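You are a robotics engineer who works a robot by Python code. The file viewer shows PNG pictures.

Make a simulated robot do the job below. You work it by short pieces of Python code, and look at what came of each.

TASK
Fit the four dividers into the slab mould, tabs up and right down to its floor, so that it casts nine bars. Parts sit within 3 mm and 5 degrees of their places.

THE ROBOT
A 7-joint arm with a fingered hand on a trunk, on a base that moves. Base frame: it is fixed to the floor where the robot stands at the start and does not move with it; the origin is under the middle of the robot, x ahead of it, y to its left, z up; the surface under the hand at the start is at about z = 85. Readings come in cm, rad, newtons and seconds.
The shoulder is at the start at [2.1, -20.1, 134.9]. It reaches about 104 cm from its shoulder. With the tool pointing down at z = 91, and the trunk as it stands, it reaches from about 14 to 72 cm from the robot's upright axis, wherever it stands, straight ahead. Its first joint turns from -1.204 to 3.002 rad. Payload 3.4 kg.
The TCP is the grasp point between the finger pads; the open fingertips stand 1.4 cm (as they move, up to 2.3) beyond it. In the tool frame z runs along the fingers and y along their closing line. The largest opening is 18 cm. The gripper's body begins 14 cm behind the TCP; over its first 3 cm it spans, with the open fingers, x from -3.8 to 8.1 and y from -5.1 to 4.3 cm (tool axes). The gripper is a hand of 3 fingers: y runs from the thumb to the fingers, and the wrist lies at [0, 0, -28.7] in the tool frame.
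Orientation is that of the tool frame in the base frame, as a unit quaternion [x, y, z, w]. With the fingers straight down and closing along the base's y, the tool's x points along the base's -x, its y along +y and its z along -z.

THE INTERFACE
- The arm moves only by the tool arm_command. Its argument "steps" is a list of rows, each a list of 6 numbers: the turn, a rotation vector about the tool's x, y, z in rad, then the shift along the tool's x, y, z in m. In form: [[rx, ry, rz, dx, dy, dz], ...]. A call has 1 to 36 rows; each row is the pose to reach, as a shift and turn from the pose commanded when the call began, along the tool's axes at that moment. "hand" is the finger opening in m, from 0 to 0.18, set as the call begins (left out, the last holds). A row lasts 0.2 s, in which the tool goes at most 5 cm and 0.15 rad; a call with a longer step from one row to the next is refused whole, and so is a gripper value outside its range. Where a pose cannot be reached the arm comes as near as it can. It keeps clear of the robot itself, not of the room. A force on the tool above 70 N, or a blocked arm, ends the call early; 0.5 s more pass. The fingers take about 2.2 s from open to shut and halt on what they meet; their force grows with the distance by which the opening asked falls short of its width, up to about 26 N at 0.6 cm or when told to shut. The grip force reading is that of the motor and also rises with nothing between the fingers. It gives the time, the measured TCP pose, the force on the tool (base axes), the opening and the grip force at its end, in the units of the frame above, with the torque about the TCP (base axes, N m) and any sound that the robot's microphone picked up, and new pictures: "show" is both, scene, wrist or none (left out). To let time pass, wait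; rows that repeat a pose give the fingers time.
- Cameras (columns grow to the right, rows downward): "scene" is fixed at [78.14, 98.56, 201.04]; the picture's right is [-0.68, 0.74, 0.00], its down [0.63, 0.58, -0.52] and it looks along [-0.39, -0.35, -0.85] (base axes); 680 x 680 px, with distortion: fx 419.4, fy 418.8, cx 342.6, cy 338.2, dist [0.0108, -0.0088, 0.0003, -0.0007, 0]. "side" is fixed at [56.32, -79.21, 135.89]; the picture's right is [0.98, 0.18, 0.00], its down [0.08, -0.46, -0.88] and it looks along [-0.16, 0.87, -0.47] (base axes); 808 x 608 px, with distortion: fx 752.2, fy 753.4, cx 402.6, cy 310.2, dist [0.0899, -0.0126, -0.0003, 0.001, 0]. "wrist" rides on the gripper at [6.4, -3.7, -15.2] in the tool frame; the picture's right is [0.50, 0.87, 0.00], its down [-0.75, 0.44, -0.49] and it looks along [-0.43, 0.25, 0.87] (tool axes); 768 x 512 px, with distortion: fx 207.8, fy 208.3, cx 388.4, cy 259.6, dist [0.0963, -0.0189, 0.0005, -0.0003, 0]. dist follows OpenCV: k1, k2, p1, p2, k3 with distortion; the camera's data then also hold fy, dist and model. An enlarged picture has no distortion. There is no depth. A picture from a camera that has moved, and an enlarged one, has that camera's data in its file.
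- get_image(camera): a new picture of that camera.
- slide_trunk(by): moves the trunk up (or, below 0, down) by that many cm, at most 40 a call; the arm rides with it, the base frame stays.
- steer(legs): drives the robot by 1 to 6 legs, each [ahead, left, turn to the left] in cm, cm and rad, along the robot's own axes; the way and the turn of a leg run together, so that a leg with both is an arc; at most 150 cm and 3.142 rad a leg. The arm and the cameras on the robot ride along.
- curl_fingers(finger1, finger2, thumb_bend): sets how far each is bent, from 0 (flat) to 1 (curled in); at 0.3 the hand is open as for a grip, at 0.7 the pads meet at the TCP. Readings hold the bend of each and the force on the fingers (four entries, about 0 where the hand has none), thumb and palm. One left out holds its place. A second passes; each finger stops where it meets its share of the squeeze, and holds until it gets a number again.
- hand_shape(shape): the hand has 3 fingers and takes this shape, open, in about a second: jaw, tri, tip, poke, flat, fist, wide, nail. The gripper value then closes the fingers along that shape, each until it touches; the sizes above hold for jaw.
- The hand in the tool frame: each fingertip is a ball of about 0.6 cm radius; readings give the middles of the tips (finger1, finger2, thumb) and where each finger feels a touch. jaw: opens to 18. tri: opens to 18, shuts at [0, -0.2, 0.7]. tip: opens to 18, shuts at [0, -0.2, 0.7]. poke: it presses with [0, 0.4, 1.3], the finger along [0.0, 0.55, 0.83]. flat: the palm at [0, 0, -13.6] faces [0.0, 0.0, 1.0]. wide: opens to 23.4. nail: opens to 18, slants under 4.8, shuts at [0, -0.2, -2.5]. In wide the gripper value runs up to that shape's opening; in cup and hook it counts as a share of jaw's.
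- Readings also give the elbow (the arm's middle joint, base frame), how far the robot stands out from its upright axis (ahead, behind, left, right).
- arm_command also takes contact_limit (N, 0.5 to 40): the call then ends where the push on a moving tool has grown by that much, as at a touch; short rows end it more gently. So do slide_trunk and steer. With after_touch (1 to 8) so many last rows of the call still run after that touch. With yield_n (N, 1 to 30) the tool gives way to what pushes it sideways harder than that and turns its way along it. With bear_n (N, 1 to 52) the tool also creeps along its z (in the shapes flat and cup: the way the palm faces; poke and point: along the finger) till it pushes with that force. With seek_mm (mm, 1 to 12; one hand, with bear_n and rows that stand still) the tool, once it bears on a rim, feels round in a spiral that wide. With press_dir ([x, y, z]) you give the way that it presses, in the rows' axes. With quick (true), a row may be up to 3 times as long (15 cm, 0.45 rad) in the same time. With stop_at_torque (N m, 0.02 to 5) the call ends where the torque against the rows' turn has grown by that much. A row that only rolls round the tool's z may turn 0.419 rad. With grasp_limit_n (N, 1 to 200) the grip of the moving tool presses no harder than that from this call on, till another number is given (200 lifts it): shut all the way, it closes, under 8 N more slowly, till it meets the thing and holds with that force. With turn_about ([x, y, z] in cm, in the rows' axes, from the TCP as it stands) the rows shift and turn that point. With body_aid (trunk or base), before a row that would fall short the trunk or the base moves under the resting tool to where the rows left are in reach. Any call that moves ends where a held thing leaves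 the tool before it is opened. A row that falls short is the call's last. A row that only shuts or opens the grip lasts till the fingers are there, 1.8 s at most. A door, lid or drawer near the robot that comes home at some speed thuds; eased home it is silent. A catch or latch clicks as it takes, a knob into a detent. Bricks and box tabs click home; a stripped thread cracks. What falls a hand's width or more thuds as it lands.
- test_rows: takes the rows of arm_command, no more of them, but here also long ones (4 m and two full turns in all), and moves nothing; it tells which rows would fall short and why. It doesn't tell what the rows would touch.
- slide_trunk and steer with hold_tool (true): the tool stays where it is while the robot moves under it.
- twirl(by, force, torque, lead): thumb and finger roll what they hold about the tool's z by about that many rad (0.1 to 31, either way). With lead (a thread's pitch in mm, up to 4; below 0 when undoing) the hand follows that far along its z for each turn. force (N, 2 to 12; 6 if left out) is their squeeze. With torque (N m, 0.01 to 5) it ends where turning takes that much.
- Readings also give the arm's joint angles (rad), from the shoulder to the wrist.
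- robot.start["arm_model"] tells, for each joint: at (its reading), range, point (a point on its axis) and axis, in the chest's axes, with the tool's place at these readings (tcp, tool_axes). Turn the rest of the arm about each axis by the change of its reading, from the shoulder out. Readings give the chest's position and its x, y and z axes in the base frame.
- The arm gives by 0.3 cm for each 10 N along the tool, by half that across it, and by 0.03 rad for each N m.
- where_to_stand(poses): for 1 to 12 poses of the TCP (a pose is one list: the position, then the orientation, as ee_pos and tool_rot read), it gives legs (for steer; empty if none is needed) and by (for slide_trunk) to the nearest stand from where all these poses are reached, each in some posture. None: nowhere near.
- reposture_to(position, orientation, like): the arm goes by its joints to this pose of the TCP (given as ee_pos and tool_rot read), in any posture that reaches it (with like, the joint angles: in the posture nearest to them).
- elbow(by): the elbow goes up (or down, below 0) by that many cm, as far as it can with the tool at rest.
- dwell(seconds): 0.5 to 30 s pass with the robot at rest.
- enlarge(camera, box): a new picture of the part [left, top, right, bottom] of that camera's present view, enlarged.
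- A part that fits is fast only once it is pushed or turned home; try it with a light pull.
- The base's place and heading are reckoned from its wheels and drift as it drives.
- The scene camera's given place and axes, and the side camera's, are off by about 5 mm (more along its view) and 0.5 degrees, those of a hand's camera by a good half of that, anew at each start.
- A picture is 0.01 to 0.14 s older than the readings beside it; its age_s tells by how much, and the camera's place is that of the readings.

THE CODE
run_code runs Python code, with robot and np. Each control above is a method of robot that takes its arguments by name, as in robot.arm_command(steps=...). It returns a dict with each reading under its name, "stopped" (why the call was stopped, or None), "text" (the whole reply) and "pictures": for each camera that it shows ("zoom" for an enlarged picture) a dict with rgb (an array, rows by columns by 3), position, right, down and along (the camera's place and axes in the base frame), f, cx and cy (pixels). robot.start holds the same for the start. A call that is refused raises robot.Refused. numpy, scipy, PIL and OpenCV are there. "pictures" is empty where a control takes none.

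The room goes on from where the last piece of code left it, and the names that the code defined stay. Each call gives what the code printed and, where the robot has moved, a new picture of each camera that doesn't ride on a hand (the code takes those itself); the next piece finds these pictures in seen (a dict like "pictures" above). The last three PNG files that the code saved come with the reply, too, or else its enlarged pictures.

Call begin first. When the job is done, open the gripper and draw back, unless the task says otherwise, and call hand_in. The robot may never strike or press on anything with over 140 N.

Request:
begin()

```text
The code runs in /workdir/runs/start0.
time: 0.0
ee_pos: [35.29, -40.51, 118.43]
tool_rot: [-0.001, 1.0, 0.001, 0.0]
contact_force: [0.2, 0.4, 0.0]
wrist_torque: [0.01, 0.01, 0.02]
finger_gap: 18.0
gripper_force: 0.1
shape: jaw
bend: [0.3, 0.3, 0.3]
finger forces: [0.0, 0.1, 0.1, 0.0, 0.0, 0.1]
fingertips: [[8.26, 4.77, 0.66], [-8.31, 4.82, 0.7], [-0.02, -9.55, 0.77]]
joint angles: [0.134, 1.862, 0.005, 1.995, -1.255, 1.578, 1.976]
elbow: [4.03, -57.11, 146.24]
trunk travel left (down, up): [-45.5, 8.7]
robot x, y, heading: [-0.07, 0.17, 0.004]
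stands out: [44.5, 25.8, 24.3, 65.7]
chest position: [0.2, -0.89, 134.98]
chest axes: [[1.0, 0.0, -0.0054], [0.0, 1.0, 0.0059], [0.0054, -0.0059, 1.0]]
at 0 s; pictures: scene, side
```

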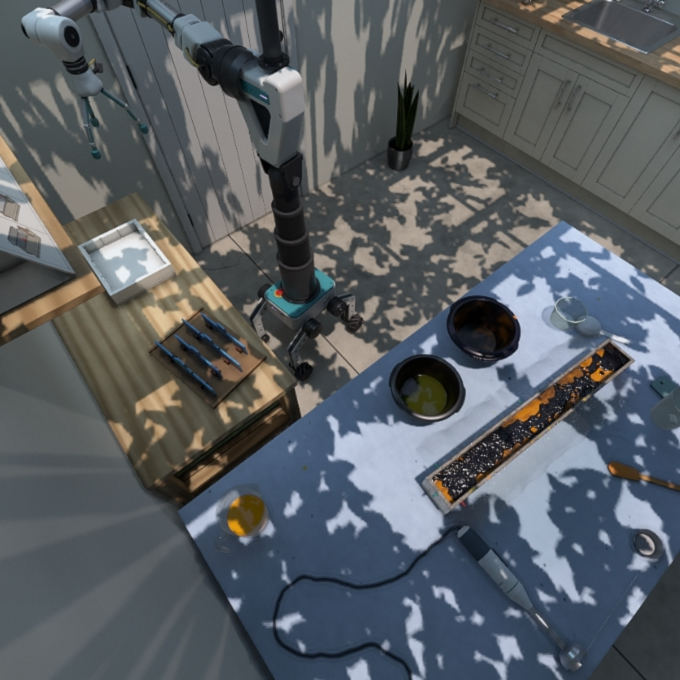

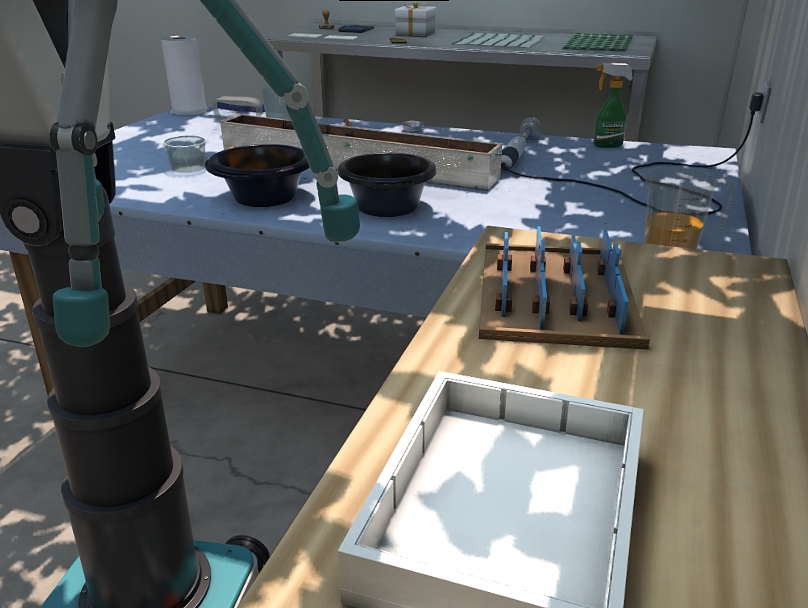

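```python
print(robot.start.keys())
for k,v in robot.start.items():
    if k not in ('pictures','text'): print(k, v)
for c,p in robot.start['pictures'].items():
    print(c, {k:v for k,v in p.items() if k!='rgb'})
from PIL import Image
def sv(p,name):
    Image.fromarray(np.asarray(p['rgb']).astype(np.uint8)).save(name)
z1=robot.enlarge(camera='side',box=[460,210,670,360]); sv(z1['pictures']['zoom'],'a.png')
z2=robot.enlarge(camera='scene',box=[140,295,280,415]); sv(z2['pictures']['zoom'],'b.png')
z3=robot.enlarge(camera='side',box=[330,360,660,608]); sv(z3['pictures']['zoom'],'c.png')
print({k:v for k,v in z1['pictures']['zoom'].items() if k!='rgb'}, z1['pictures']['zoom']['rgb'].shape)
```

```text
dict_keys(['stopped', 'text', 'time', 'ee_pos', 'tool_rot', 'contact_force', 'wrist_torque', 'finger_gap', 'gripper_force', 'shape', 'bend', 'finger forces', 'fingertips', 'joint angles', 'elbow', 'trunk travel left (down, up)', 'robot x, y, heading', 'stands out', 'chest position', 'chest axes', 'pictures', 'arm_model'])
stopped None
time 0.0
ee_pos [35.29, -40.51, 118.43]
tool_rot [-0.001, 1.0, 0.001, 0.0]
contact_force [0.2, 0.4, 0.0]
wrist_torque [0.01, 0.01, 0.02]
finger_gap 18.0
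gripper_force 0.1
shape jaw
bend [0.3, 0.3, 0.3]
finger forces [0.0, 0.1, 0.1, 0.0, 0.0, 0.1]
fingertips [[8.26, 4.77, 0.66], [-8.31, 4.82, 0.7], [-0.02, -9.55, 0.77]]
joint angles [0.134, 1.862, 0.005, 1.995, -1.255, 1.578, 1.976]
elbow [4.03, -57.11, 146.24]
trunk travel left (down, up) [-45.5, 8.7]
robot x, y, heading [-0.07, 0.17, 0.004]
stands out [44.5, 25.8, 24.3, 65.7]
chest position [0.2, -0.89, 134.98]
chest axes [[1.0, 0.0, -0.0054], [0.0, 1.0, 0.0059], [0.0054, -0.0059, 1.0]]
arm_model {'at': [0.13369, 1.86227, 0.00541, 1.99474, -1.25489, 1.57795, 1.97624], 'range': [[-1.15192, 2.96706], [-0.40143, 2.56563], [-2.56563, 2.56563], [0.03491, 2.51327], [-2.86234, 2.86234], [-2.00713, 2.00713], [-3.00197, 3.00197]], 'point': [[1.82, -11.81, 0.13], [1.82, -19.3, 0.17], [1.37, -30.34, 3.52], [3.51, -56.08, 11.79], [15.14, -54.38, 12.92], [34.7, -38.74, 13.03], [34.73, -38.79, 7.53]], 'axis': [[0.0, -1.0, 0.0059], [-0.9909, -0.0008, -0.1345], [-0.0387, -0.9561, 0.2903], [-0.1342, 0.2929, 0.9467], [0.9184, 0.3955, 0.0078], [-0.3954, 0.9184, -0.012], [0.0054, -0.0107, -0.9999]], 'slides': [False, False, False, False, False, False, False], 'tcp': [34.86, -39.04, -15.69], 'tool_axes': [[-1.0, -0.0011, -0.0053], [-0.001, 0.9999, -0.0107], [0.0054, -0.0107, -0.9999]]}
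scene {'position': array([ 78.14,  98.56, 201.04]), 'right': array([-0.6753,  0.7375,  0.    ]), 'down': array([ 0.6288,  0.5758, -0.5225]), 'along': array([-0.3854, -0.3529, -0.8526]), 'f': 419.4, 'cx': 342.6, 'cy': 338.2, 'fy': 418.8, 'dist': array([ 0.0108, -0.0088,  0.0003, -0.0007,  0.    ]), 'model': 'radial', 'age_s': 0.042}
wrist {'position': array([ 28.89, -44.15, 133.81]), 'right': array([-0.5005,  0.8657,  0.0019]), 'down': array([0.7544, 0.435 , 0.4917]), 'along': array([ 0.4248,  0.2475, -0.8708]), 'f': 207.8, 'cx': 388.4, 'cy': 259.6, 'fy': 208.3, 'dist': array([ 0.0963, -0.0189,  0.0005, -0.0003,  0.    ]), 'model': 'radial', 'age_s': 0.022}
side {'position': array([ 56.32, -79.21, 135.89]), 'right': array([0.9839, 0.1788, 0.    ]), 'down': array([ 0.0837, -0.4607, -0.8836]), 'along': array([-0.1579,  0.8694, -0.4683]), 'f': 752.2, 'cx': 402.6, 'cy': 310.2, 'fy': 753.4, 'dist': array([ 0.0899, -0.0126, -0.0003,  0.001 ,  0.    ]), 'model': 'radial', 'age_s': 0.033}
{'position': array([ 56.32, -79.21, 135.89]), 'right': array([0.9839, 0.1788, 0.    ]), 'down': array([ 0.0837, -0.4607, -0.8836]), 'along': array([-0.1579,  0.8694, -0.4683]), 'f': 2936.9, 'cx': -223.6, 'cy': 402.3, 'age_s': 0.033} (609, 808, 3)
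at 0 s; pictures: a.png, b.png, c.png
```

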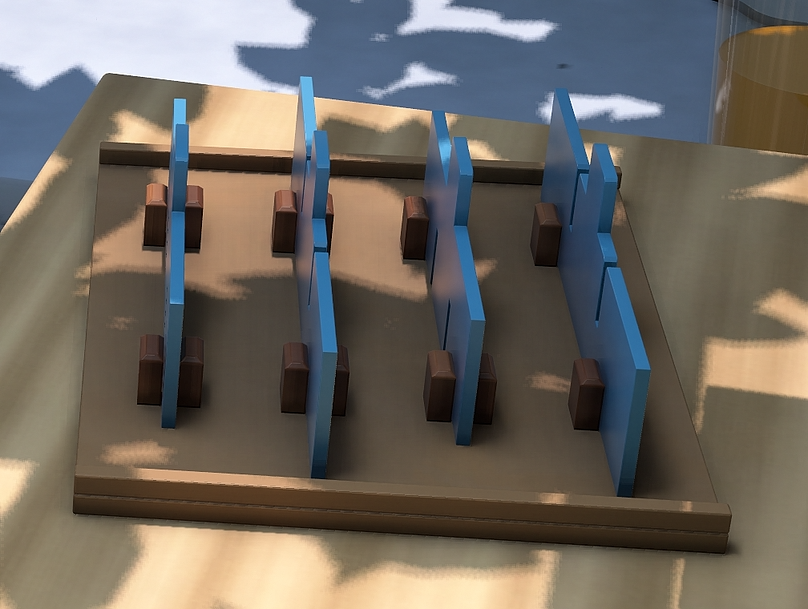

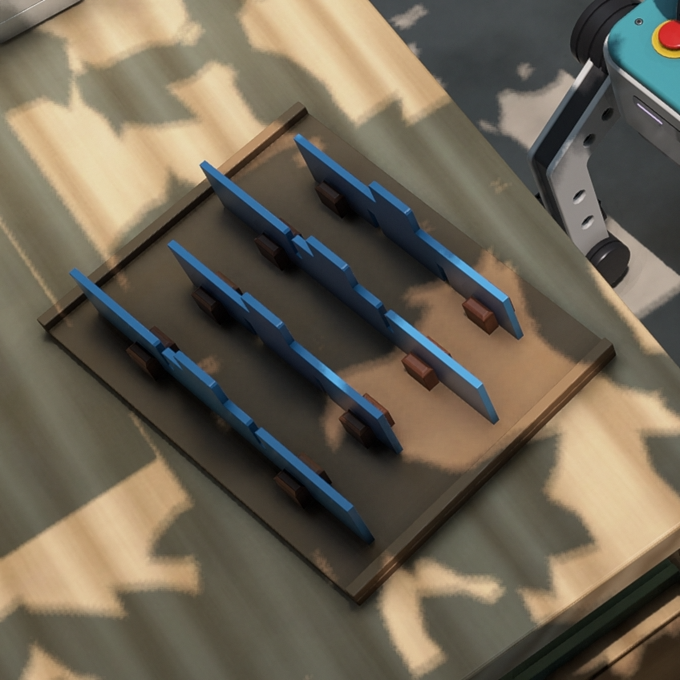

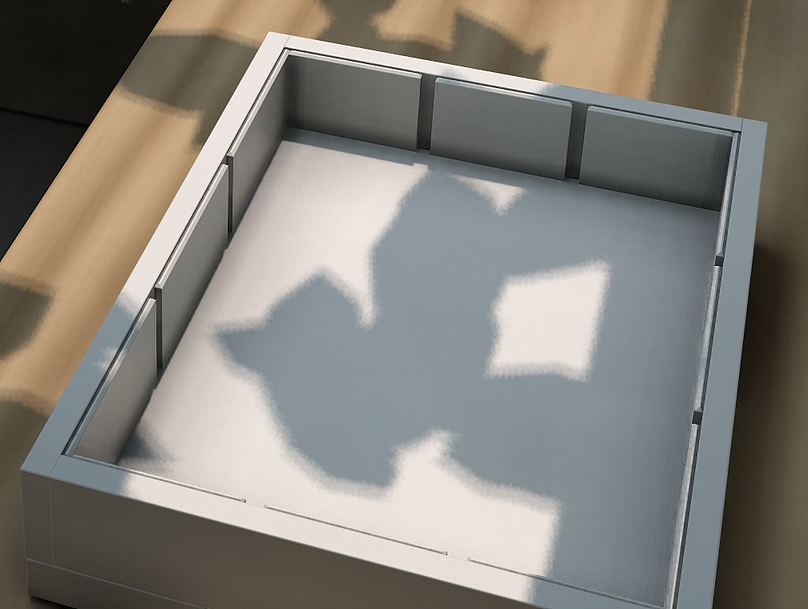

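```python
import cv2, time
from scipy.spatial.transform import Rotation as Rot
def ray(p,uv):
    uv=np.array(uv,float).reshape(-1,1,2)
    K=np.array([[p['f'],0,p['cx']],[0,p.get('fy',p['f']),p['cy']],[0,0,1]])
    d=np.array(p.get('dist',np.zeros(5)),float)
    n=cv2.undistortPointsIter(uv,K,d,None,None,(cv2.TERM_CRITERIA_COUNT|cv2.TERM_CRITERIA_EPS,100,1e-9)).reshape(-1,2)
    R=np.array([p['right'],p['down'],p['along']])
    v=np.c_[n,np.ones(len(n))]@R
    return v/np.linalg.norm(v,axis=1)[:,None]
def onz(p,uv,z):
    v=ray(p,uv); o=np.array(p['position'])
    return o+v*((z-o[2])/v[:,2])[:,None]
def proj(p,X):
    X=np.array(X,float).reshape(-1,3)
    R=np.array([p['right'],p['down'],p['along']])
    c=(X-np.array(p['position']))@R.T
    K=np.array([[p['f'],0,p['cx']],[0,p.get('fy',p['f']),p['cy']],[0,0,1]])
    d=np.array(p.get('dist',np.zeros(5)),float)
    return cv2.projectPoints(c,np.zeros(3),np.zeros(3),K,d)[0].reshape(-1,2)
def tri(obs):
    A=np.zeros((3,3));b=np.zeros(3);L=[]
    for p,uv in obs:
        v=ray(p,uv)[0];o=np.array(p['position']);M=np.eye(3)-np.outer(v,v)
        A+=M;b+=M@o;L.append((M,o))
    X=np.linalg.solve(A,b)
    return X,[round(float(np.linalg.norm(M@(X-o))),3) for M,o in L]
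np.set_printoptions(precision=3,suppress=True)
Z1=z1['pictures']['zoom'];Z2=z2['pictures']['zoom'];Z3=z3['pictures']['zoom']
w=robot.get_image(camera='wrist'); W0=w['pictures']['wrist']; sv(W0,'a.png')
z4=robot.enlarge(camera='scene',box=[70,205,185,315]); Z4=z4['pictures']['zoom']; sv(Z4,'b.png')
print(w.keys())
# dividers
for n,a,b in [('d1 near top',(177,301),(299,137)),('d1 far top',(180,99),(512,300)),('d2 near',(329,350),(204,163)),('d2 far',(306,77),(481,387)),('d3 near',(477,320),(171,243)),('d3 far',(438,112),(385,414)),('d4 near',(643,369),(73,271)),('d4 far',(562,90),(355,506))]:
    print(n,tri([(Z1,a),(Z2,b)]))
```

```text
dict_keys(['stopped', 'text', 'taken', 'pictures'])
d1 near top (array([52.787, 13.889, 91.262]), [0.831, 0.831])
d1 far top (array([51.597, 33.435, 91.015]), [1.001, 1.001])
d2 near (array([58.12 , 10.924, 91.247]), [0.753, 0.753])
d2 far (array([56.722, 36.657, 90.997]), [0.858, 0.858])
d3 near (array([63.14 , 14.276, 91.14 ]), [0.705, 0.705])
d3 far (array([61.919, 33.739, 90.975]), [0.964, 0.964])
d4 near (array([68.489, 11.407, 91.146]), [0.671, 0.671])
d4 far (array([66.945, 37.124, 90.906]), [0.976, 0.976])
at 0 s; pictures: a.png, b.png
```

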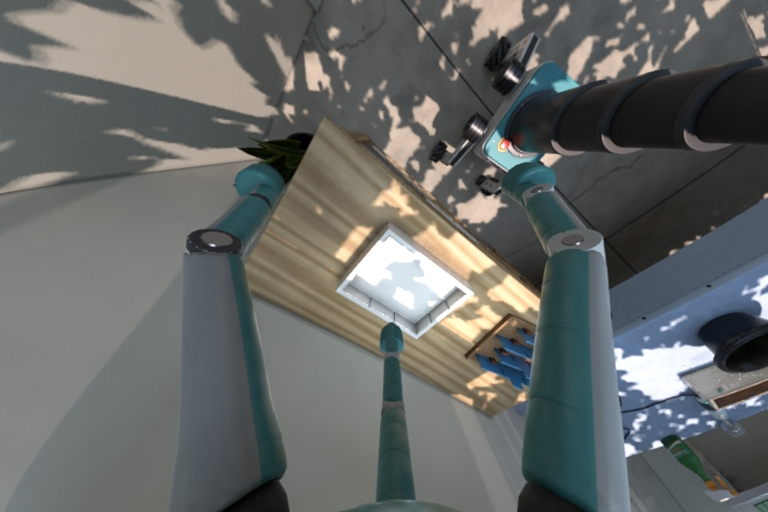

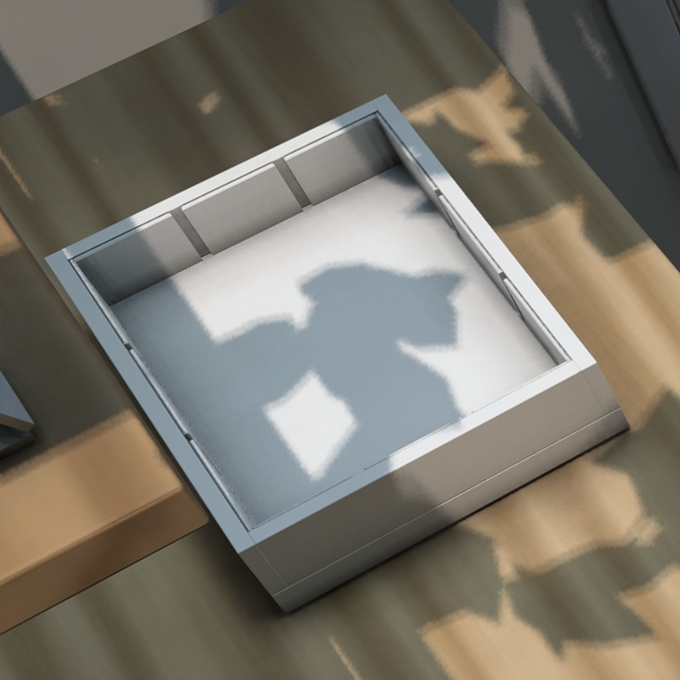

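```python
for n,a,b in [('far left(-x,+y)',(268,31),(596,364)),('far right',(767,122),(239,553)),('near left',(21,468),(387,95))]:
    print(n,tri([(Z3,a),(Z4,b)]), onz(Z3,a,91), onz(Z4,b,91))
print(onz(Z4,(45,258),91))
z=robot.enlarge(camera='scene',box=[0,120,240,360]); sv(z['pictures']['zoom'],'a.png')
z=robot.enlarge(camera='wrist',box=[320,210,490,345]); sv(z['pictures']['zoom'],'b.png'); Z5=z['pictures']['zoom']
z=robot.enlarge(camera='side',box=[606,0,808,300]); sv(z['pictures']['zoom'],'c.png')
```

```text
far left(-x,+y) (array([ 47.099, -10.023,  91.681]), [0.676, 0.676]) [[47.654 -9.244 91.   ]] [[ 46.199 -10.839  91.   ]]
far right (array([ 68.227, -13.399,  91.643]), [0.554, 0.554]) [[ 68.964 -12.478  91.   ]] [[ 67.622 -13.942  91.   ]]
near left (array([ 42.964, -37.412,  92.037]), [0.697, 0.697]) [[ 43.39  -36.634  91.   ]] [[ 41.889 -38.95   91.   ]]
[[ 63.487 -42.053  91.   ]]
at 0 s; pictures: a.png, b.png, c.png
```

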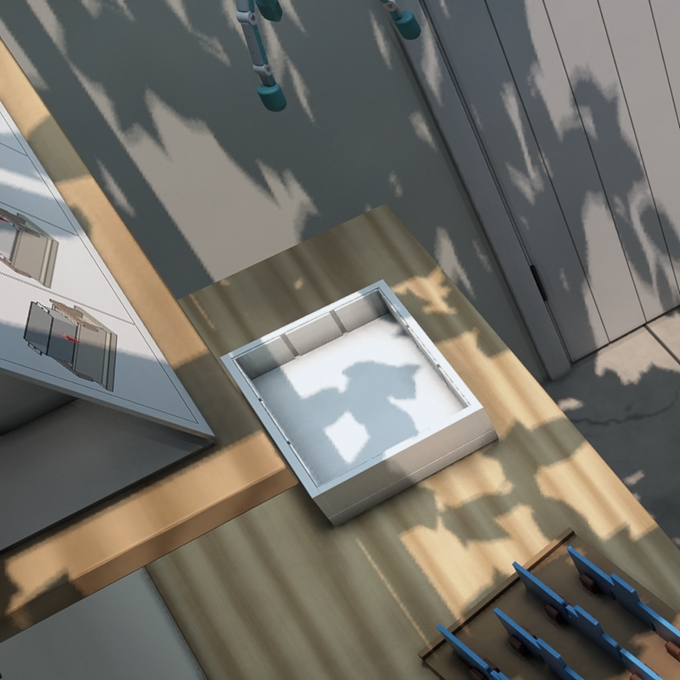

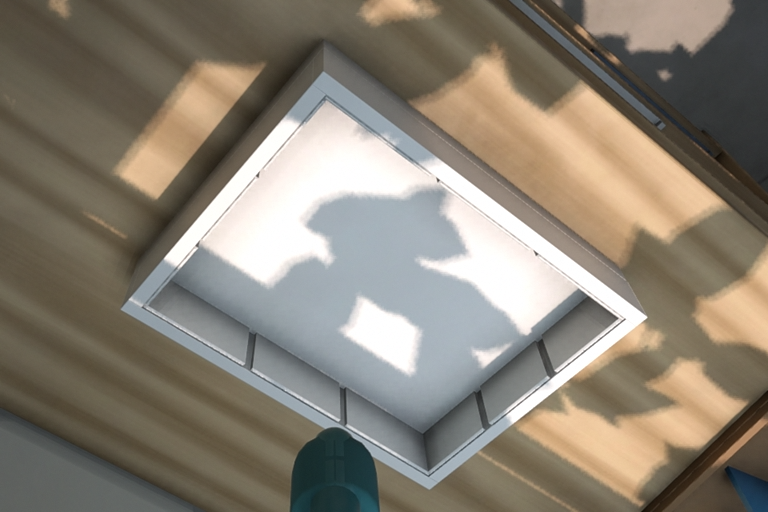

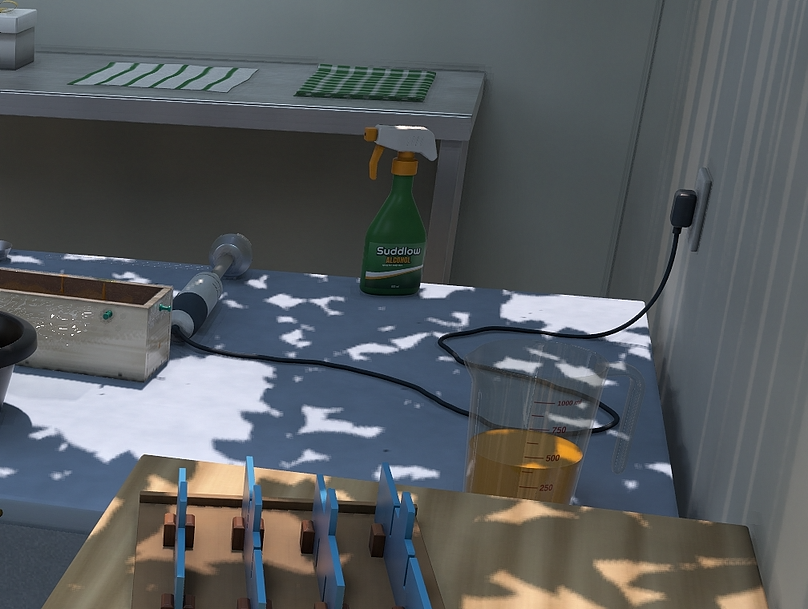

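```python
S0=robot.start['pictures']['scene']; D0=robot.start['pictures']['side']
print('bench corners side', onz(D0,[(486,227),(786,258)],85))
print('bench corners scene', onz(S0,[(135,193),(297,382),(146,487),(52,321)],85))
print('wrist', onz(W0,[(326,119),(240,290),(490,417)],85))
for X in (85,88,90):
    v=ray(S0,(51,319))[0]; o=S0['position']; print(X,o+v*(X-o[0])/v[0])
for zz in (130,140,150,160):
    print(zz,onz(S0,[(103,289),(0,140),(0,342)],zz))
z=robot.enlarge(camera='scene',box=[0,160,115,275]); sv(z['pictures']['zoom'],'a.png')
z=robot.enlarge(camera='wrist',box=[0,200,460,512]); sv(z['pictures']['zoom'],'b.png')
print(Z5['rgb'].shape)
for n,a,b,c in [('far left(-x,+y)',(268,31),(596,364),(647,317)),('far right',(767,122),(239,553),(429,489)),('near left',(21,468),(387,95),(324,72))]:
    print(n,tri([(Z3,a),(Z4,b),(Z5,c)]),tri([(Z3,a),(Z5,c)]))
```

```text
bench corners side [[48.319 49.729 85.   ]
 [96.986 44.069 85.   ]]
bench corners scene [[ 31.558 -59.557  85.   ]
 [ 46.637  50.87   85.   ]
 [ 95.189  43.375  85.   ]
 [ 85.759 -25.028  85.   ]]
wrist [[ 32.191 -55.769  85.   ]
 [ 81.914 -61.424  85.   ]
 [ 97.596  45.745  85.   ]]
85 [ 85.    -16.212  94.141]
88 [ 88.    -66.404  47.392]
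90 [ 90.    -99.866  16.226]
130 [[ 71.43   23.144 130.   ]
 [ 62.571 -44.97  130.   ]
 [ 92.149  20.058 130.   ]]
140 [[ 72.375  33.76  140.   ]
 [ 64.763 -24.766 140.   ]
 [ 90.177  31.108 140.   ]]
150 [[ 73.319  44.376 150.   ]
 [ 66.954  -4.562 150.   ]
 [ 88.205  42.159 150.   ]]
160 [[ 74.264  54.992 160.   ]
 [ 69.146  15.642 160.   ]
 [ 86.233  53.209 160.   ]]
(512, 768, 3)
far left(-x,+y) (array([47.051, -9.485, 91.927]), [0.935, 0.595, 0.554]) (array([47.588, -7.527, 90.128]), [0.235, 0.235])
far right (array([ 68.159, -12.717,  91.837]), [0.891, 0.509, 0.646]) (array([ 69.33 , -11.001,  90.239]), [0.22, 0.22])
near left (array([ 42.893, -36.679,  92.089]), [0.971, 0.75, 0.729]) (array([ 43.256, -35.692,  90.172]), [0.168, 0.168])
at 0 s; pictures: a.png, b.png
```

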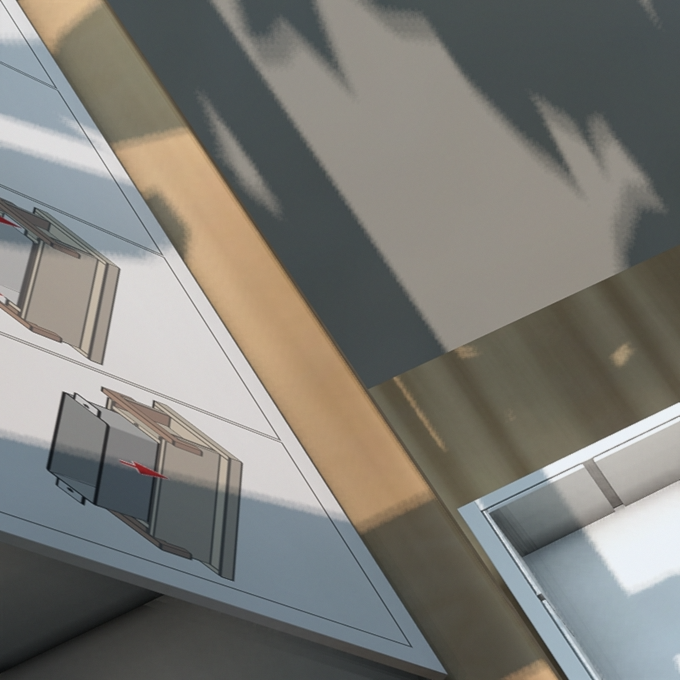

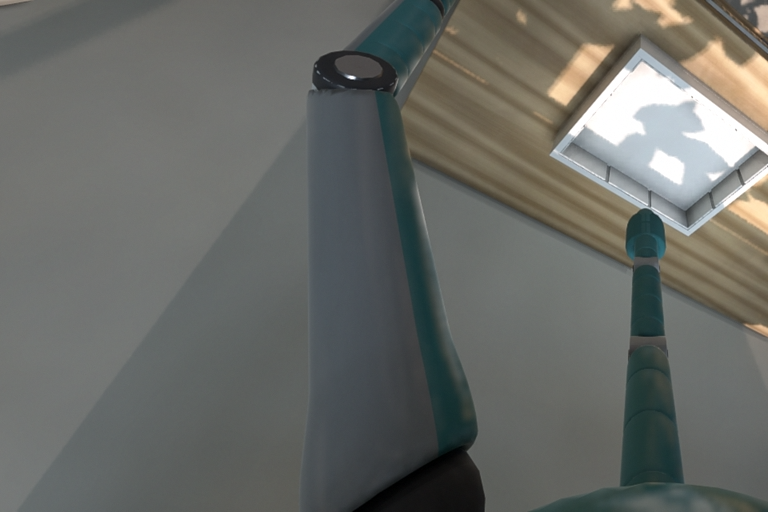

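```python
ST={'r':robot.start}
def cur():
    r=ST['r']; return np.array(r['ee_pos'],float), Rot.from_quat(r['tool_rot'])
def upd(r,pr=True):
    ST['r']=r
    if pr: print('t',r['time'],'pos',r['ee_pos'],'rot',r['tool_rot'],'F',r['contact_force'],'T',r['wrist_torque'],'gap',r['finger_gap'],'gf',r['gripper_force'],'stop',r['stopped'])
    return r
def mkrows(p1,R1,step=3.0,astep=0.1,p0=None,R0=None,ease=True):
    if p0 is None: p0,R0=cur()
    dp=R0.inv().apply(np.array(p1,float)-p0)/100; rv=(R0.inv()*R1).as_rotvec()
    n=max(1,int(np.ceil(max(np.linalg.norm(dp)*100/step,np.linalg.norm(rv)/astep))))
    return [list(rv*s)+list(dp*s) for s in np.arange(1,n+1)/n]
def goto(p1,R1=None,step=3.0,astep=0.1,pr=True,**kw):
    if R1 is None: R1=cur()[1]
    while True:
        rows=mkrows(p1,R1,step,astep)
        last=len(rows)<=36
        r=upd(robot.arm_command(steps=[[float(x) for x in row] for row in rows[:36]],**kw),pr and last)
        if last or r['stopped']: 
            if not last: print('stopped',r['stopped'])
            return r
def Rdown(yaw_deg):
    return Rot.from_euler('z',yaw_deg,degrees=True)*Rot.from_quat([0,1,0,0])
def wpic(name=None):
    p=robot.get_image(camera='wrist')['pictures']['wrist']
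    if name: sv(p,name)
    return p
def zoom(cam,box,name=None):
    p=robot.enlarge(camera=cam,box=[int(round(b)) for b in box])['pictures']['zoom']
    if name: sv(p,name)
    return p
R1=Rot.from_euler('y',-38,degrees=True)*Rdown(0)
p1=[45,-40,122]
print(robot.test_rows(steps=[[float(x) for x in r] for r in mkrows(p1,R1)])['text'])
r=goto(p1,R1)
print(r['text'])
W1=wpic('a.png')
```

```text
every row is in reach
fingertips at the last pose, as now bent (base frame): [[38.8, -35.0, 116.5], [51.9, -35.0, 126.7], [45.3, -49.4, 121.6]]
t 2.7 pos [44.72, -39.7, 122.17] rot [0.0, 0.946, 0.0, 0.323] F [-0.2, -0.6, 0.6] T [-0.01, 0.02, -0.02] gap 18.0 gf 0.1 stop None
time: 2.7
ee_pos: [44.72, -39.7, 122.17]
tool_rot: [0.0, 0.946, 0.0, 0.323]
contact_force: [-0.2, -0.6, 0.6]
wrist_torque: [-0.01, 0.02, -0.02]
finger_gap: 18.0
gripper_force: 0.1
shape: jaw
bend: [0.3, 0.3, 0.3]
finger forces: [0.0, 0.0, 0.1, 0.1, 0.0, 0.0]
fingertips: [[8.26, 4.77, 0.66], [-8.31, 4.82, 0.7], [-0.02, -9.55, 0.77]]
joint angles: [0.761, 1.915, -0.553, 2.217, -1.552, 1.014, 2.096]
elbow: [-3.56, -56.73, 145.18]
joints allow a turn about the tool's z of: [0.873, -5.061]
trunk travel left (down, up): [-45.5, 8.7]
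robot x, y, heading: [-0.07, 0.17, 0.004]
stands out: [52.9, 25.8, 24.3, 65.7]
chest position: [0.22, -0.81, 134.81]
chest axes: [[1.0, 0.0, -0.005], [0.0, 1.0, 0.0058], [0.005, -0.0058, 1.0]]
at 3 s; pictures: scene, side, a.png
```

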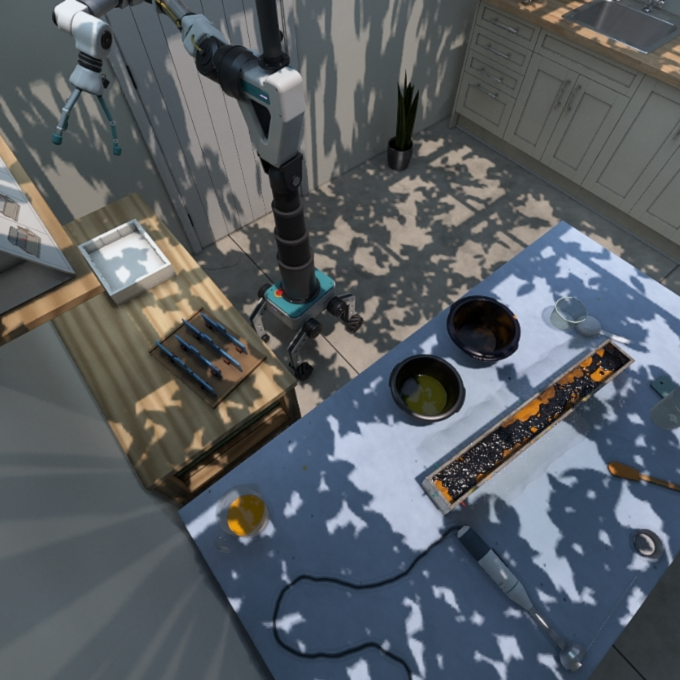

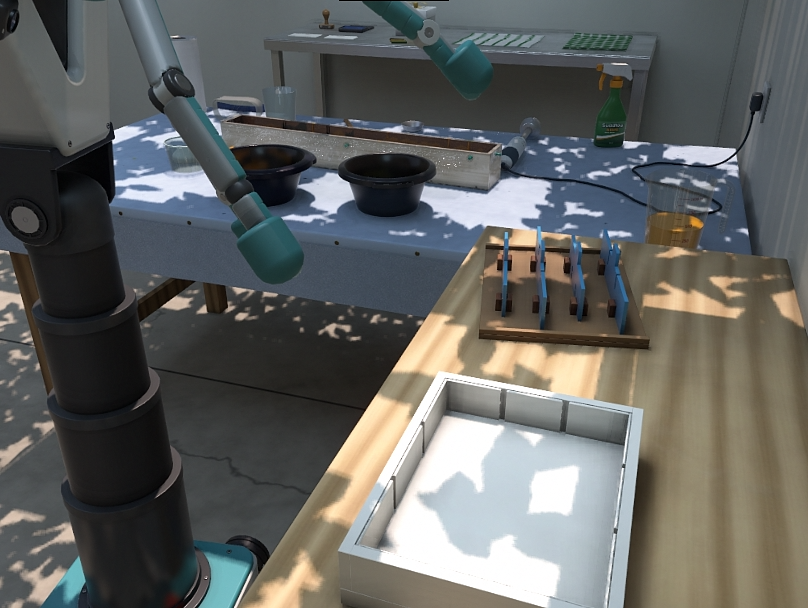

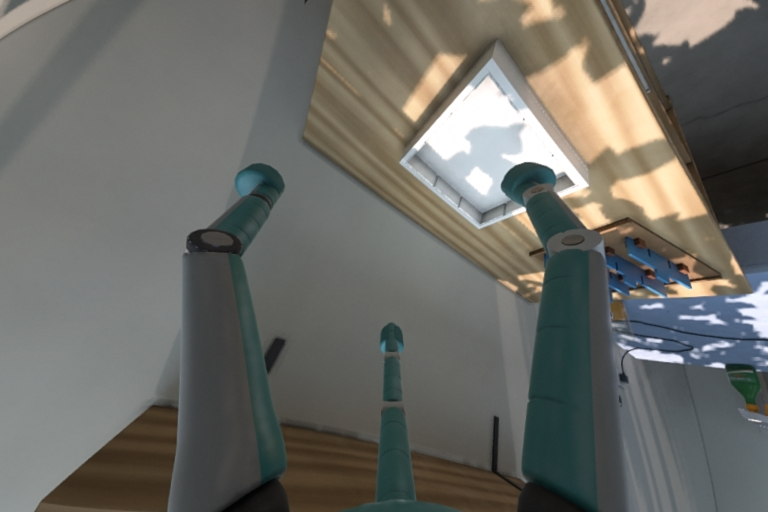

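```python
a=np.array([81.9,-61.4,85]);b=np.array([97.3,45,85]);nw=np.cross(b-a,[0,0,1]);nw/=np.linalg.norm(nw)
def onplane(p,uv,a,n):
    v=ray(p,uv);o=np.array(p['position']);return o+v*(((a-o)@n)/(v@n))[:,None]
P=onplane(W1,[(153,404),(282,340),(496,417),(494,471),(370,441)],a,nw);print(P)
print(onz(W1,[(43,502)],P[0,2]))
for nm,pp in [('d1',[52.5,24,93]),('d2',[57.8,24,93]),('d3',[63,24,93]),('d4',[68.3,24,93]),('m',[56,-24,91])]:
    for yaw in (-90,90,0):
        t=robot.test_rows(steps=[[float(x) for x in mkrows(pp,Rdown(yaw),1e3,1e3)[-1]]])
        print(nm,yaw,t['text'].split('\n')[0][:300])
```

```text
[[ 82.601 -56.556 145.558]
 [ 84.383 -44.246 132.368]
 [ 94.772  27.531 132.535]
 [ 94.781  27.593 145.552]
 [ 88.411 -16.418 145.562]]
[[ 59.534 -53.042 145.558]]
d1 -90 would fall short: row 1 (row 1: joint 6, 7 at its end (1 is at the shoulder); short by 49.5 cm and 1.187 rad; another posture of the arm reaches the last pose; with body_aid the robot looks for a place from which the rows are in reach)
d1 90 every row is in reach
d1 0 every row is in reach
d2 -90 would fall short: row 1 (row 1: joint 6, 7 at its end (1 is at the shoulder); short by 49.2 cm and 1.152 rad; another posture of the arm reaches the last pose; with body_aid the robot looks for a place from which the rows are in reach)
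d2 90 every row is in reach
d2 0 every row is in reach
d3 -90 would fall short: row 1 (row 1: joint 6, 7 at its end (1 is at the shoulder); short by 48.9 cm and 1.134 rad; the last pose is in reach with the trunk moved by -10.0 cm; with body_aid the robot looks for a place from which the rows are in reach)
d3 90 would fall short: row 1 (row 1: joint 2 at its end (1 is at the shoulder); short by 2.5 cm and 0.052 rad; the last pose is in reach with the trunk moved by -10.0 cm; with body_aid the robot looks for a place from which the rows are in reach)
d3 0 would fall short: row 1 (row 1: joint 2 at its end (1 is at the shoulder); short by 2.7 cm and 0.017 rad; the last pose is in reach with the trunk moved by -10.0 cm; with body_aid the robot looks for a place from which the rows are in reach)
d4 -90 would fall short: row 1 (row 1: joint 6, 7 at its end (1 is at the shoulder); short by 48.0 cm and 1.1 rad; the last pose is in reach with the trunk moved by -45.0 cm; with body_aid the robot looks for a place from which the rows are in reach)
d4 90 would fall short: row 1 (row 1: joint 2 at its end (1 is at the shoulder); short by 6.1 cm and 0.14 rad; the last pose is in reach with the trunk moved by -40.0 cm; with body_aid the robot looks for a place from which the rows are in reach)
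d4 0 would fall short: row 1 (row 1: joint 2 at its end (1 is at the shoulder); short by 6.3 cm and 0.07 rad; the last pose is in reach with the trunk moved by -40.0 cm; with body_aid the robot looks for a place from which the rows are in reach)
m -90 would fall short: row 1 (row 1: joint 6, 7 at its end (1 is at the shoulder); short by 13.1 cm and 0.611 rad; another posture of the arm reaches the last pose; with body_aid the robot looks for a place from which the rows are in reach)
m 90 every row is in reach
m 0 every row is in reach
at 3 s; pictures: scene, side
```

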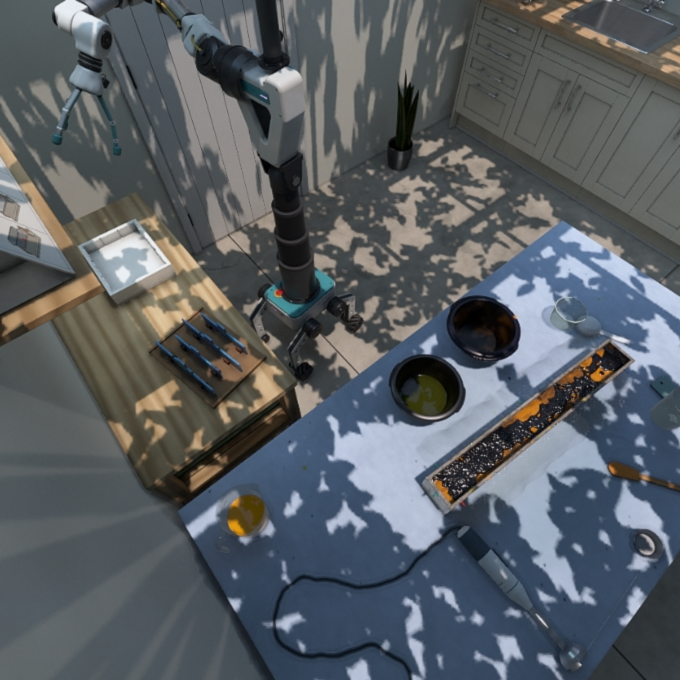

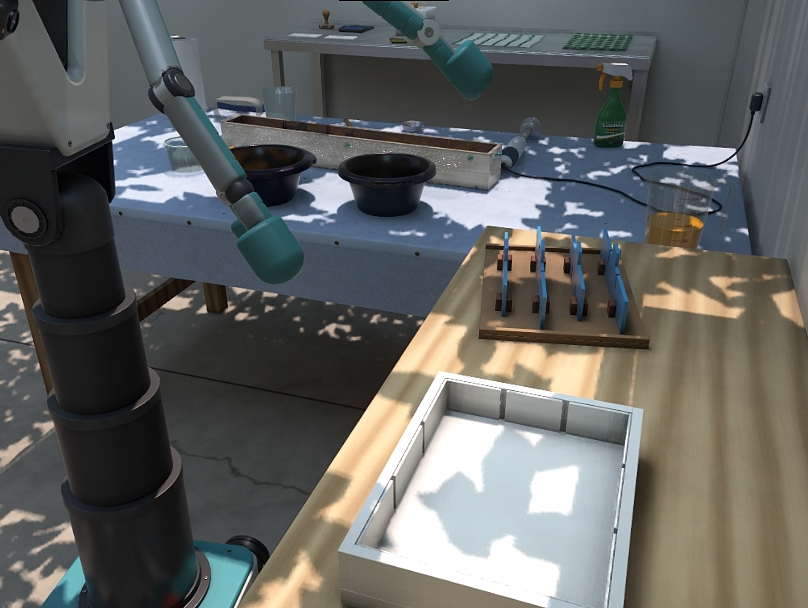

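```python
r=goto([36,-36,112],Rdown(0))
print(onz(S0,[(178,511),(563,221)],85),onz(S0,[(178,511),(563,221)],75))
print(onz(S0,[(301,372),(353,323),(266,292),(262,335)],3))
poses=[[68.3,24,92]+list(Rdown(93).as_quat()),[68.3,24,102]+list(Rdown(93).as_quat()),[52,24,92]+list(Rdown(93).as_quat()),[55,-28,91]+list(Rdown(-9).as_quat()),[53,-24,91]+list(Rdown(81).as_quat())]
print(robot.where_to_stand(poses=[[float(x) for x in p] for p in poses])['text'])
```

```text
t 4.7 pos [35.98, -35.84, 111.8] rot [0.0, 1.0, 0.0, 0.003] F [-0.3, 0.7, 0.3] T [0.01, 0.0, -0.02] gap 18.0 gf 0.0 stop None
[[ 93.046  54.588  85.   ]
 [-72.211  77.743  85.   ]] [[ 94.33   50.799  75.   ]
 [-85.168  75.949  75.   ]]
[[ 18.884  14.549   3.   ]
 [-22.817  14.104   3.   ]
 [ -4.438 -38.692   3.   ]
 [ 17.339 -17.875   3.   ]]
legs: [[15.0, 15.0, 0.0]]
by: 0.0
at 5 s; pictures: scene, side
```

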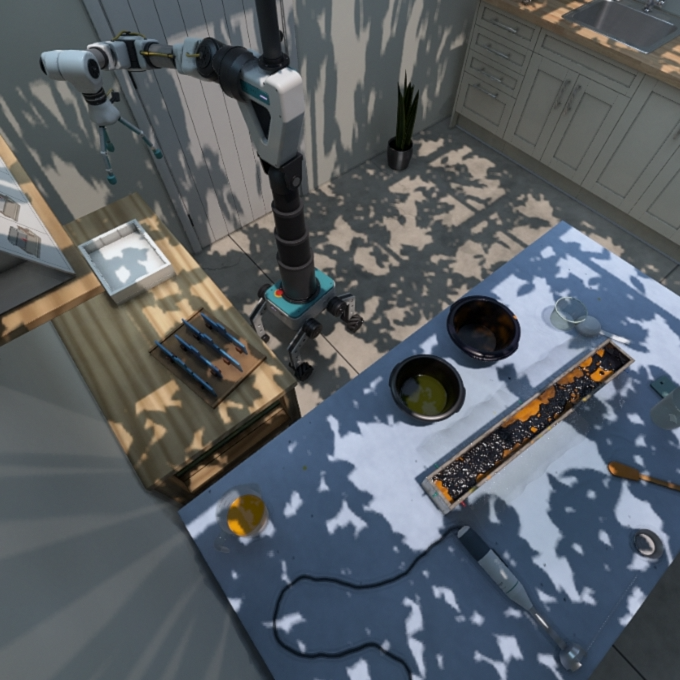

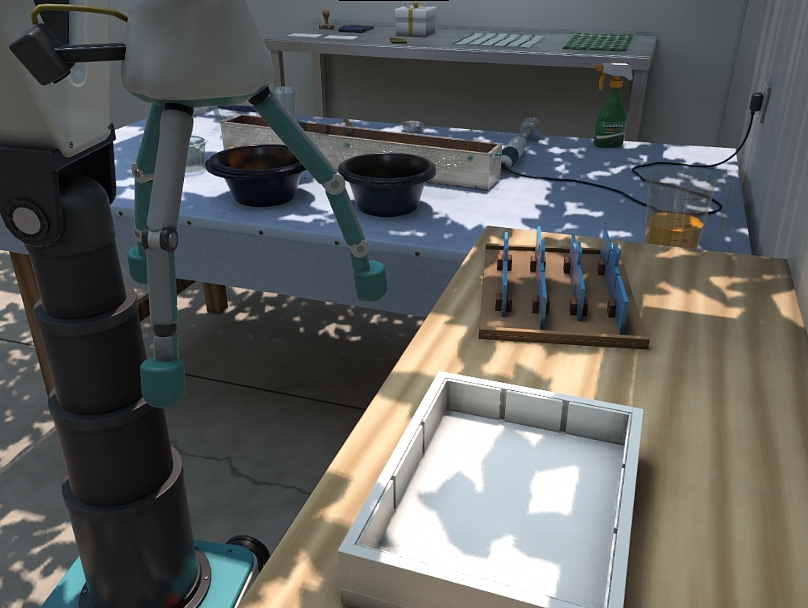

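```python
r=goto([34,-36,106],Rdown(0))
r=upd(robot.steer(legs=[[0,17,0],[9,0,0]]))
print(r['text'])
for nm,pp,yaw in [('d1',[52.5,24,92],93),('d4',[68.3,24,92],93),('d4up',[68.3,24,103],93),('m',[53,-23,91],81),('m',[60,-24,91],81),('m',[55.5,-28,91],-9),('m',[57,-19,91],-9),('m',[55.5,-28,91],171),('m',[57,-19,91],171)]:
    t=robot.test_rows(steps=[[float(x) for x in mkrows(pp,Rdown(yaw),1e3,1e3)[-1]]])
    print(nm,yaw,t['text'].split('\n')[0][:300])
```

```text
t 6.1 pos [33.99, -36.23, 106.24] rot [0.0, 1.0, -0.001, 0.0] F [0.1, 0.0, 0.0] T [0.02, -0.02, -0.02] gap 18.0 gf 0.0 stop None
t 9.2 pos [43.27, -18.25, 106.29] rot [-0.002, 1.0, -0.003, -0.002] F [-0.3, -0.1, 0.7] T [-0.07, 0.0, -0.01] gap 18.0 gf 0.1 stop None
time: 9.2
ee_pos: [43.27, -18.25, 106.29]
tool_rot: [-0.002, 1.0, -0.003, -0.002]
contact_force: [-0.3, -0.1, 0.7]
wrist_torque: [-0.07, 0.0, -0.01]
finger_gap: 18.0
gripper_force: 0.1
shape: jaw
bend: [0.3, 0.3, 0.3]
finger forces: [0.0, 0.1, 0.0, 0.0, 0.0, 0.0]
fingertips: [[8.26, 4.77, 0.66], [-8.31, 4.82, 0.7], [-0.02, -9.55, 0.77]]
joint angles: [0.45, 1.508, -0.403, 2.131, -1.599, 1.641, 2.155]
elbow: [15.78, -41.05, 132.74]
trunk travel left (down, up): [-45.4, 8.8]
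robot x, y, heading: [9.31, 17.39, 0.002]
stands out: [43.4, 27.5, 25.1, 65.4]
chest position: [9.57, 17.69, 134.78]
chest axes: [[1.0, 0.0022, -0.0056], [-0.0022, 1.0, -0.0031], [0.0056, 0.0031, 1.0]]
d1 93 every row is in reach
d4 93 every row is in reach
d4up 93 every row is in reach
m 81 every row is in reach
m 81 every row is in reach
m -9 every row is in reach
m -9 every row is in reach
m 171 every row is in reach
m 171 every row is in reach
at 9 s; pictures: scene, side
```

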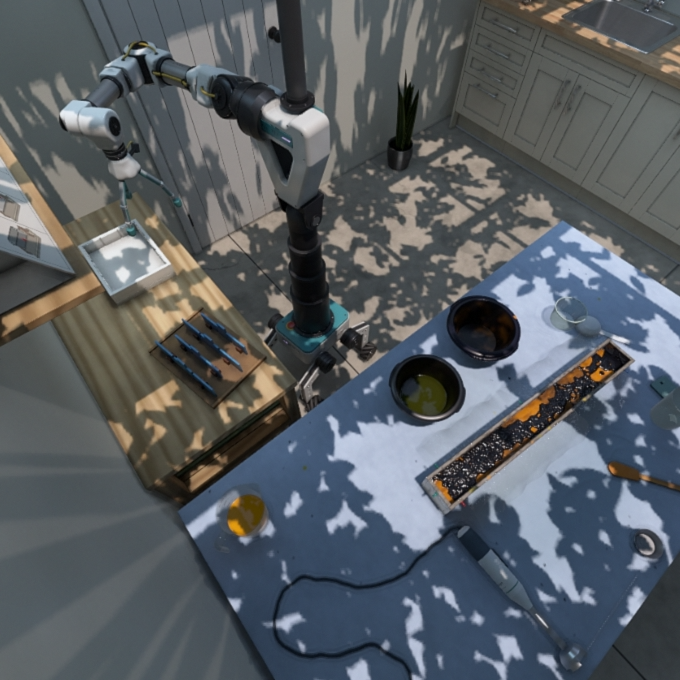

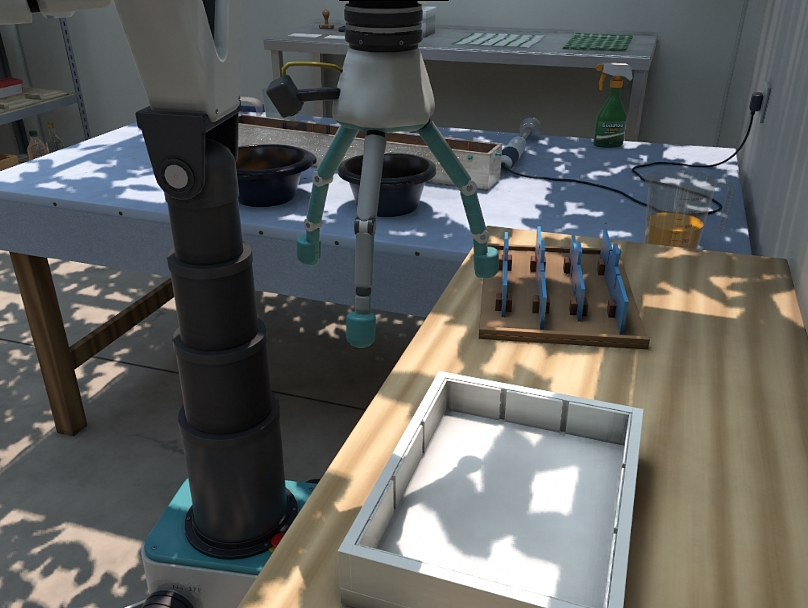

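```python
r=goto([56,-23,100],Rdown(81))
print(r['text'])
W=wpic('a.png')
MC=np.array([[47.6,-7.5,90.2],[69.3,-11.0,90.2],[65,-39.1,90.2],[43.3,-35.7,90.2]])
uv=proj(W,MC);print(uv)
Zm=zoom('wrist',[uv[:,0].min()-15,uv[:,1].min()-15,uv[:,0].max()+15,uv[:,1].max()+15],'b.png')
print({k:v for k,v in Zm.items() if k!='rgb'})
```

```text
t 13.8 pos [56.2, -23.48, 100.03] rot [-0.648, 0.761, 0.003, 0.002] F [-0.3, 0.6, -0.4] T [-0.01, 0.01, -0.02] gap 18.0 gf 0.0 stop None
time: 13.8
ee_pos: [56.2, -23.48, 100.03]
tool_rot: [-0.648, 0.761, 0.003, 0.002]
contact_force: [-0.3, 0.6, -0.4]
wrist_torque: [-0.01, 0.01, -0.02]
finger_gap: 18.0
gripper_force: 0.0
shape: jaw
bend: [0.3, 0.3, 0.3]
finger forces: [0.0, 0.0, 0.0, 0.0, 0.1, 0.0]
fingertips: [[8.26, 4.77, 0.66], [-8.31, 4.82, 0.7], [-0.02, -9.55, 0.77]]
joint angles: [0.677, 1.169, -0.56, 1.693, -1.866, 1.752, 0.492]
elbow: [23.85, -37.48, 123.6]
joints allow a turn about the tool's z of: [2.618, -3.491]
trunk travel left (down, up): [-45.4, 8.8]
robot x, y, heading: [8.91, 16.91, 0.0]
stands out: [57.2, 27.7, 25.2, 63.5]
chest position: [9.59, 16.36, 134.7]
chest axes: [[1.0, 0.0022, -0.0064], [-0.0021, 1.0, 0.0064], [0.0064, -0.0064, 1.0]]
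[[402.03  318.017]
 [264.087 260.025]
 [349.857 -37.134]
 [552.008 139.375]]
Traceback (most recent call last):
  File "code9", line 7, in <module>
    Zm=zoom('wrist',[uv[:,0].min()-15,uv[:,1].min()-15,uv[:,0].max()+15,uv[:,1].max()+15],'b.png')
  File "code5", line 30, in zoom
    p=robot.enlarge(camera=cam,box=[int(round(b)) for b in box])['pictures']['zoom']
      ~~~~~~~~~~~~~^^^^^^^^^^^^^^^^^^^^^^^^^^^^^^^^^^^^^^^^^^^^^
Refused: -52 is not a number from 0 to 512
at 14 s; pictures: scene, side, a.png
```

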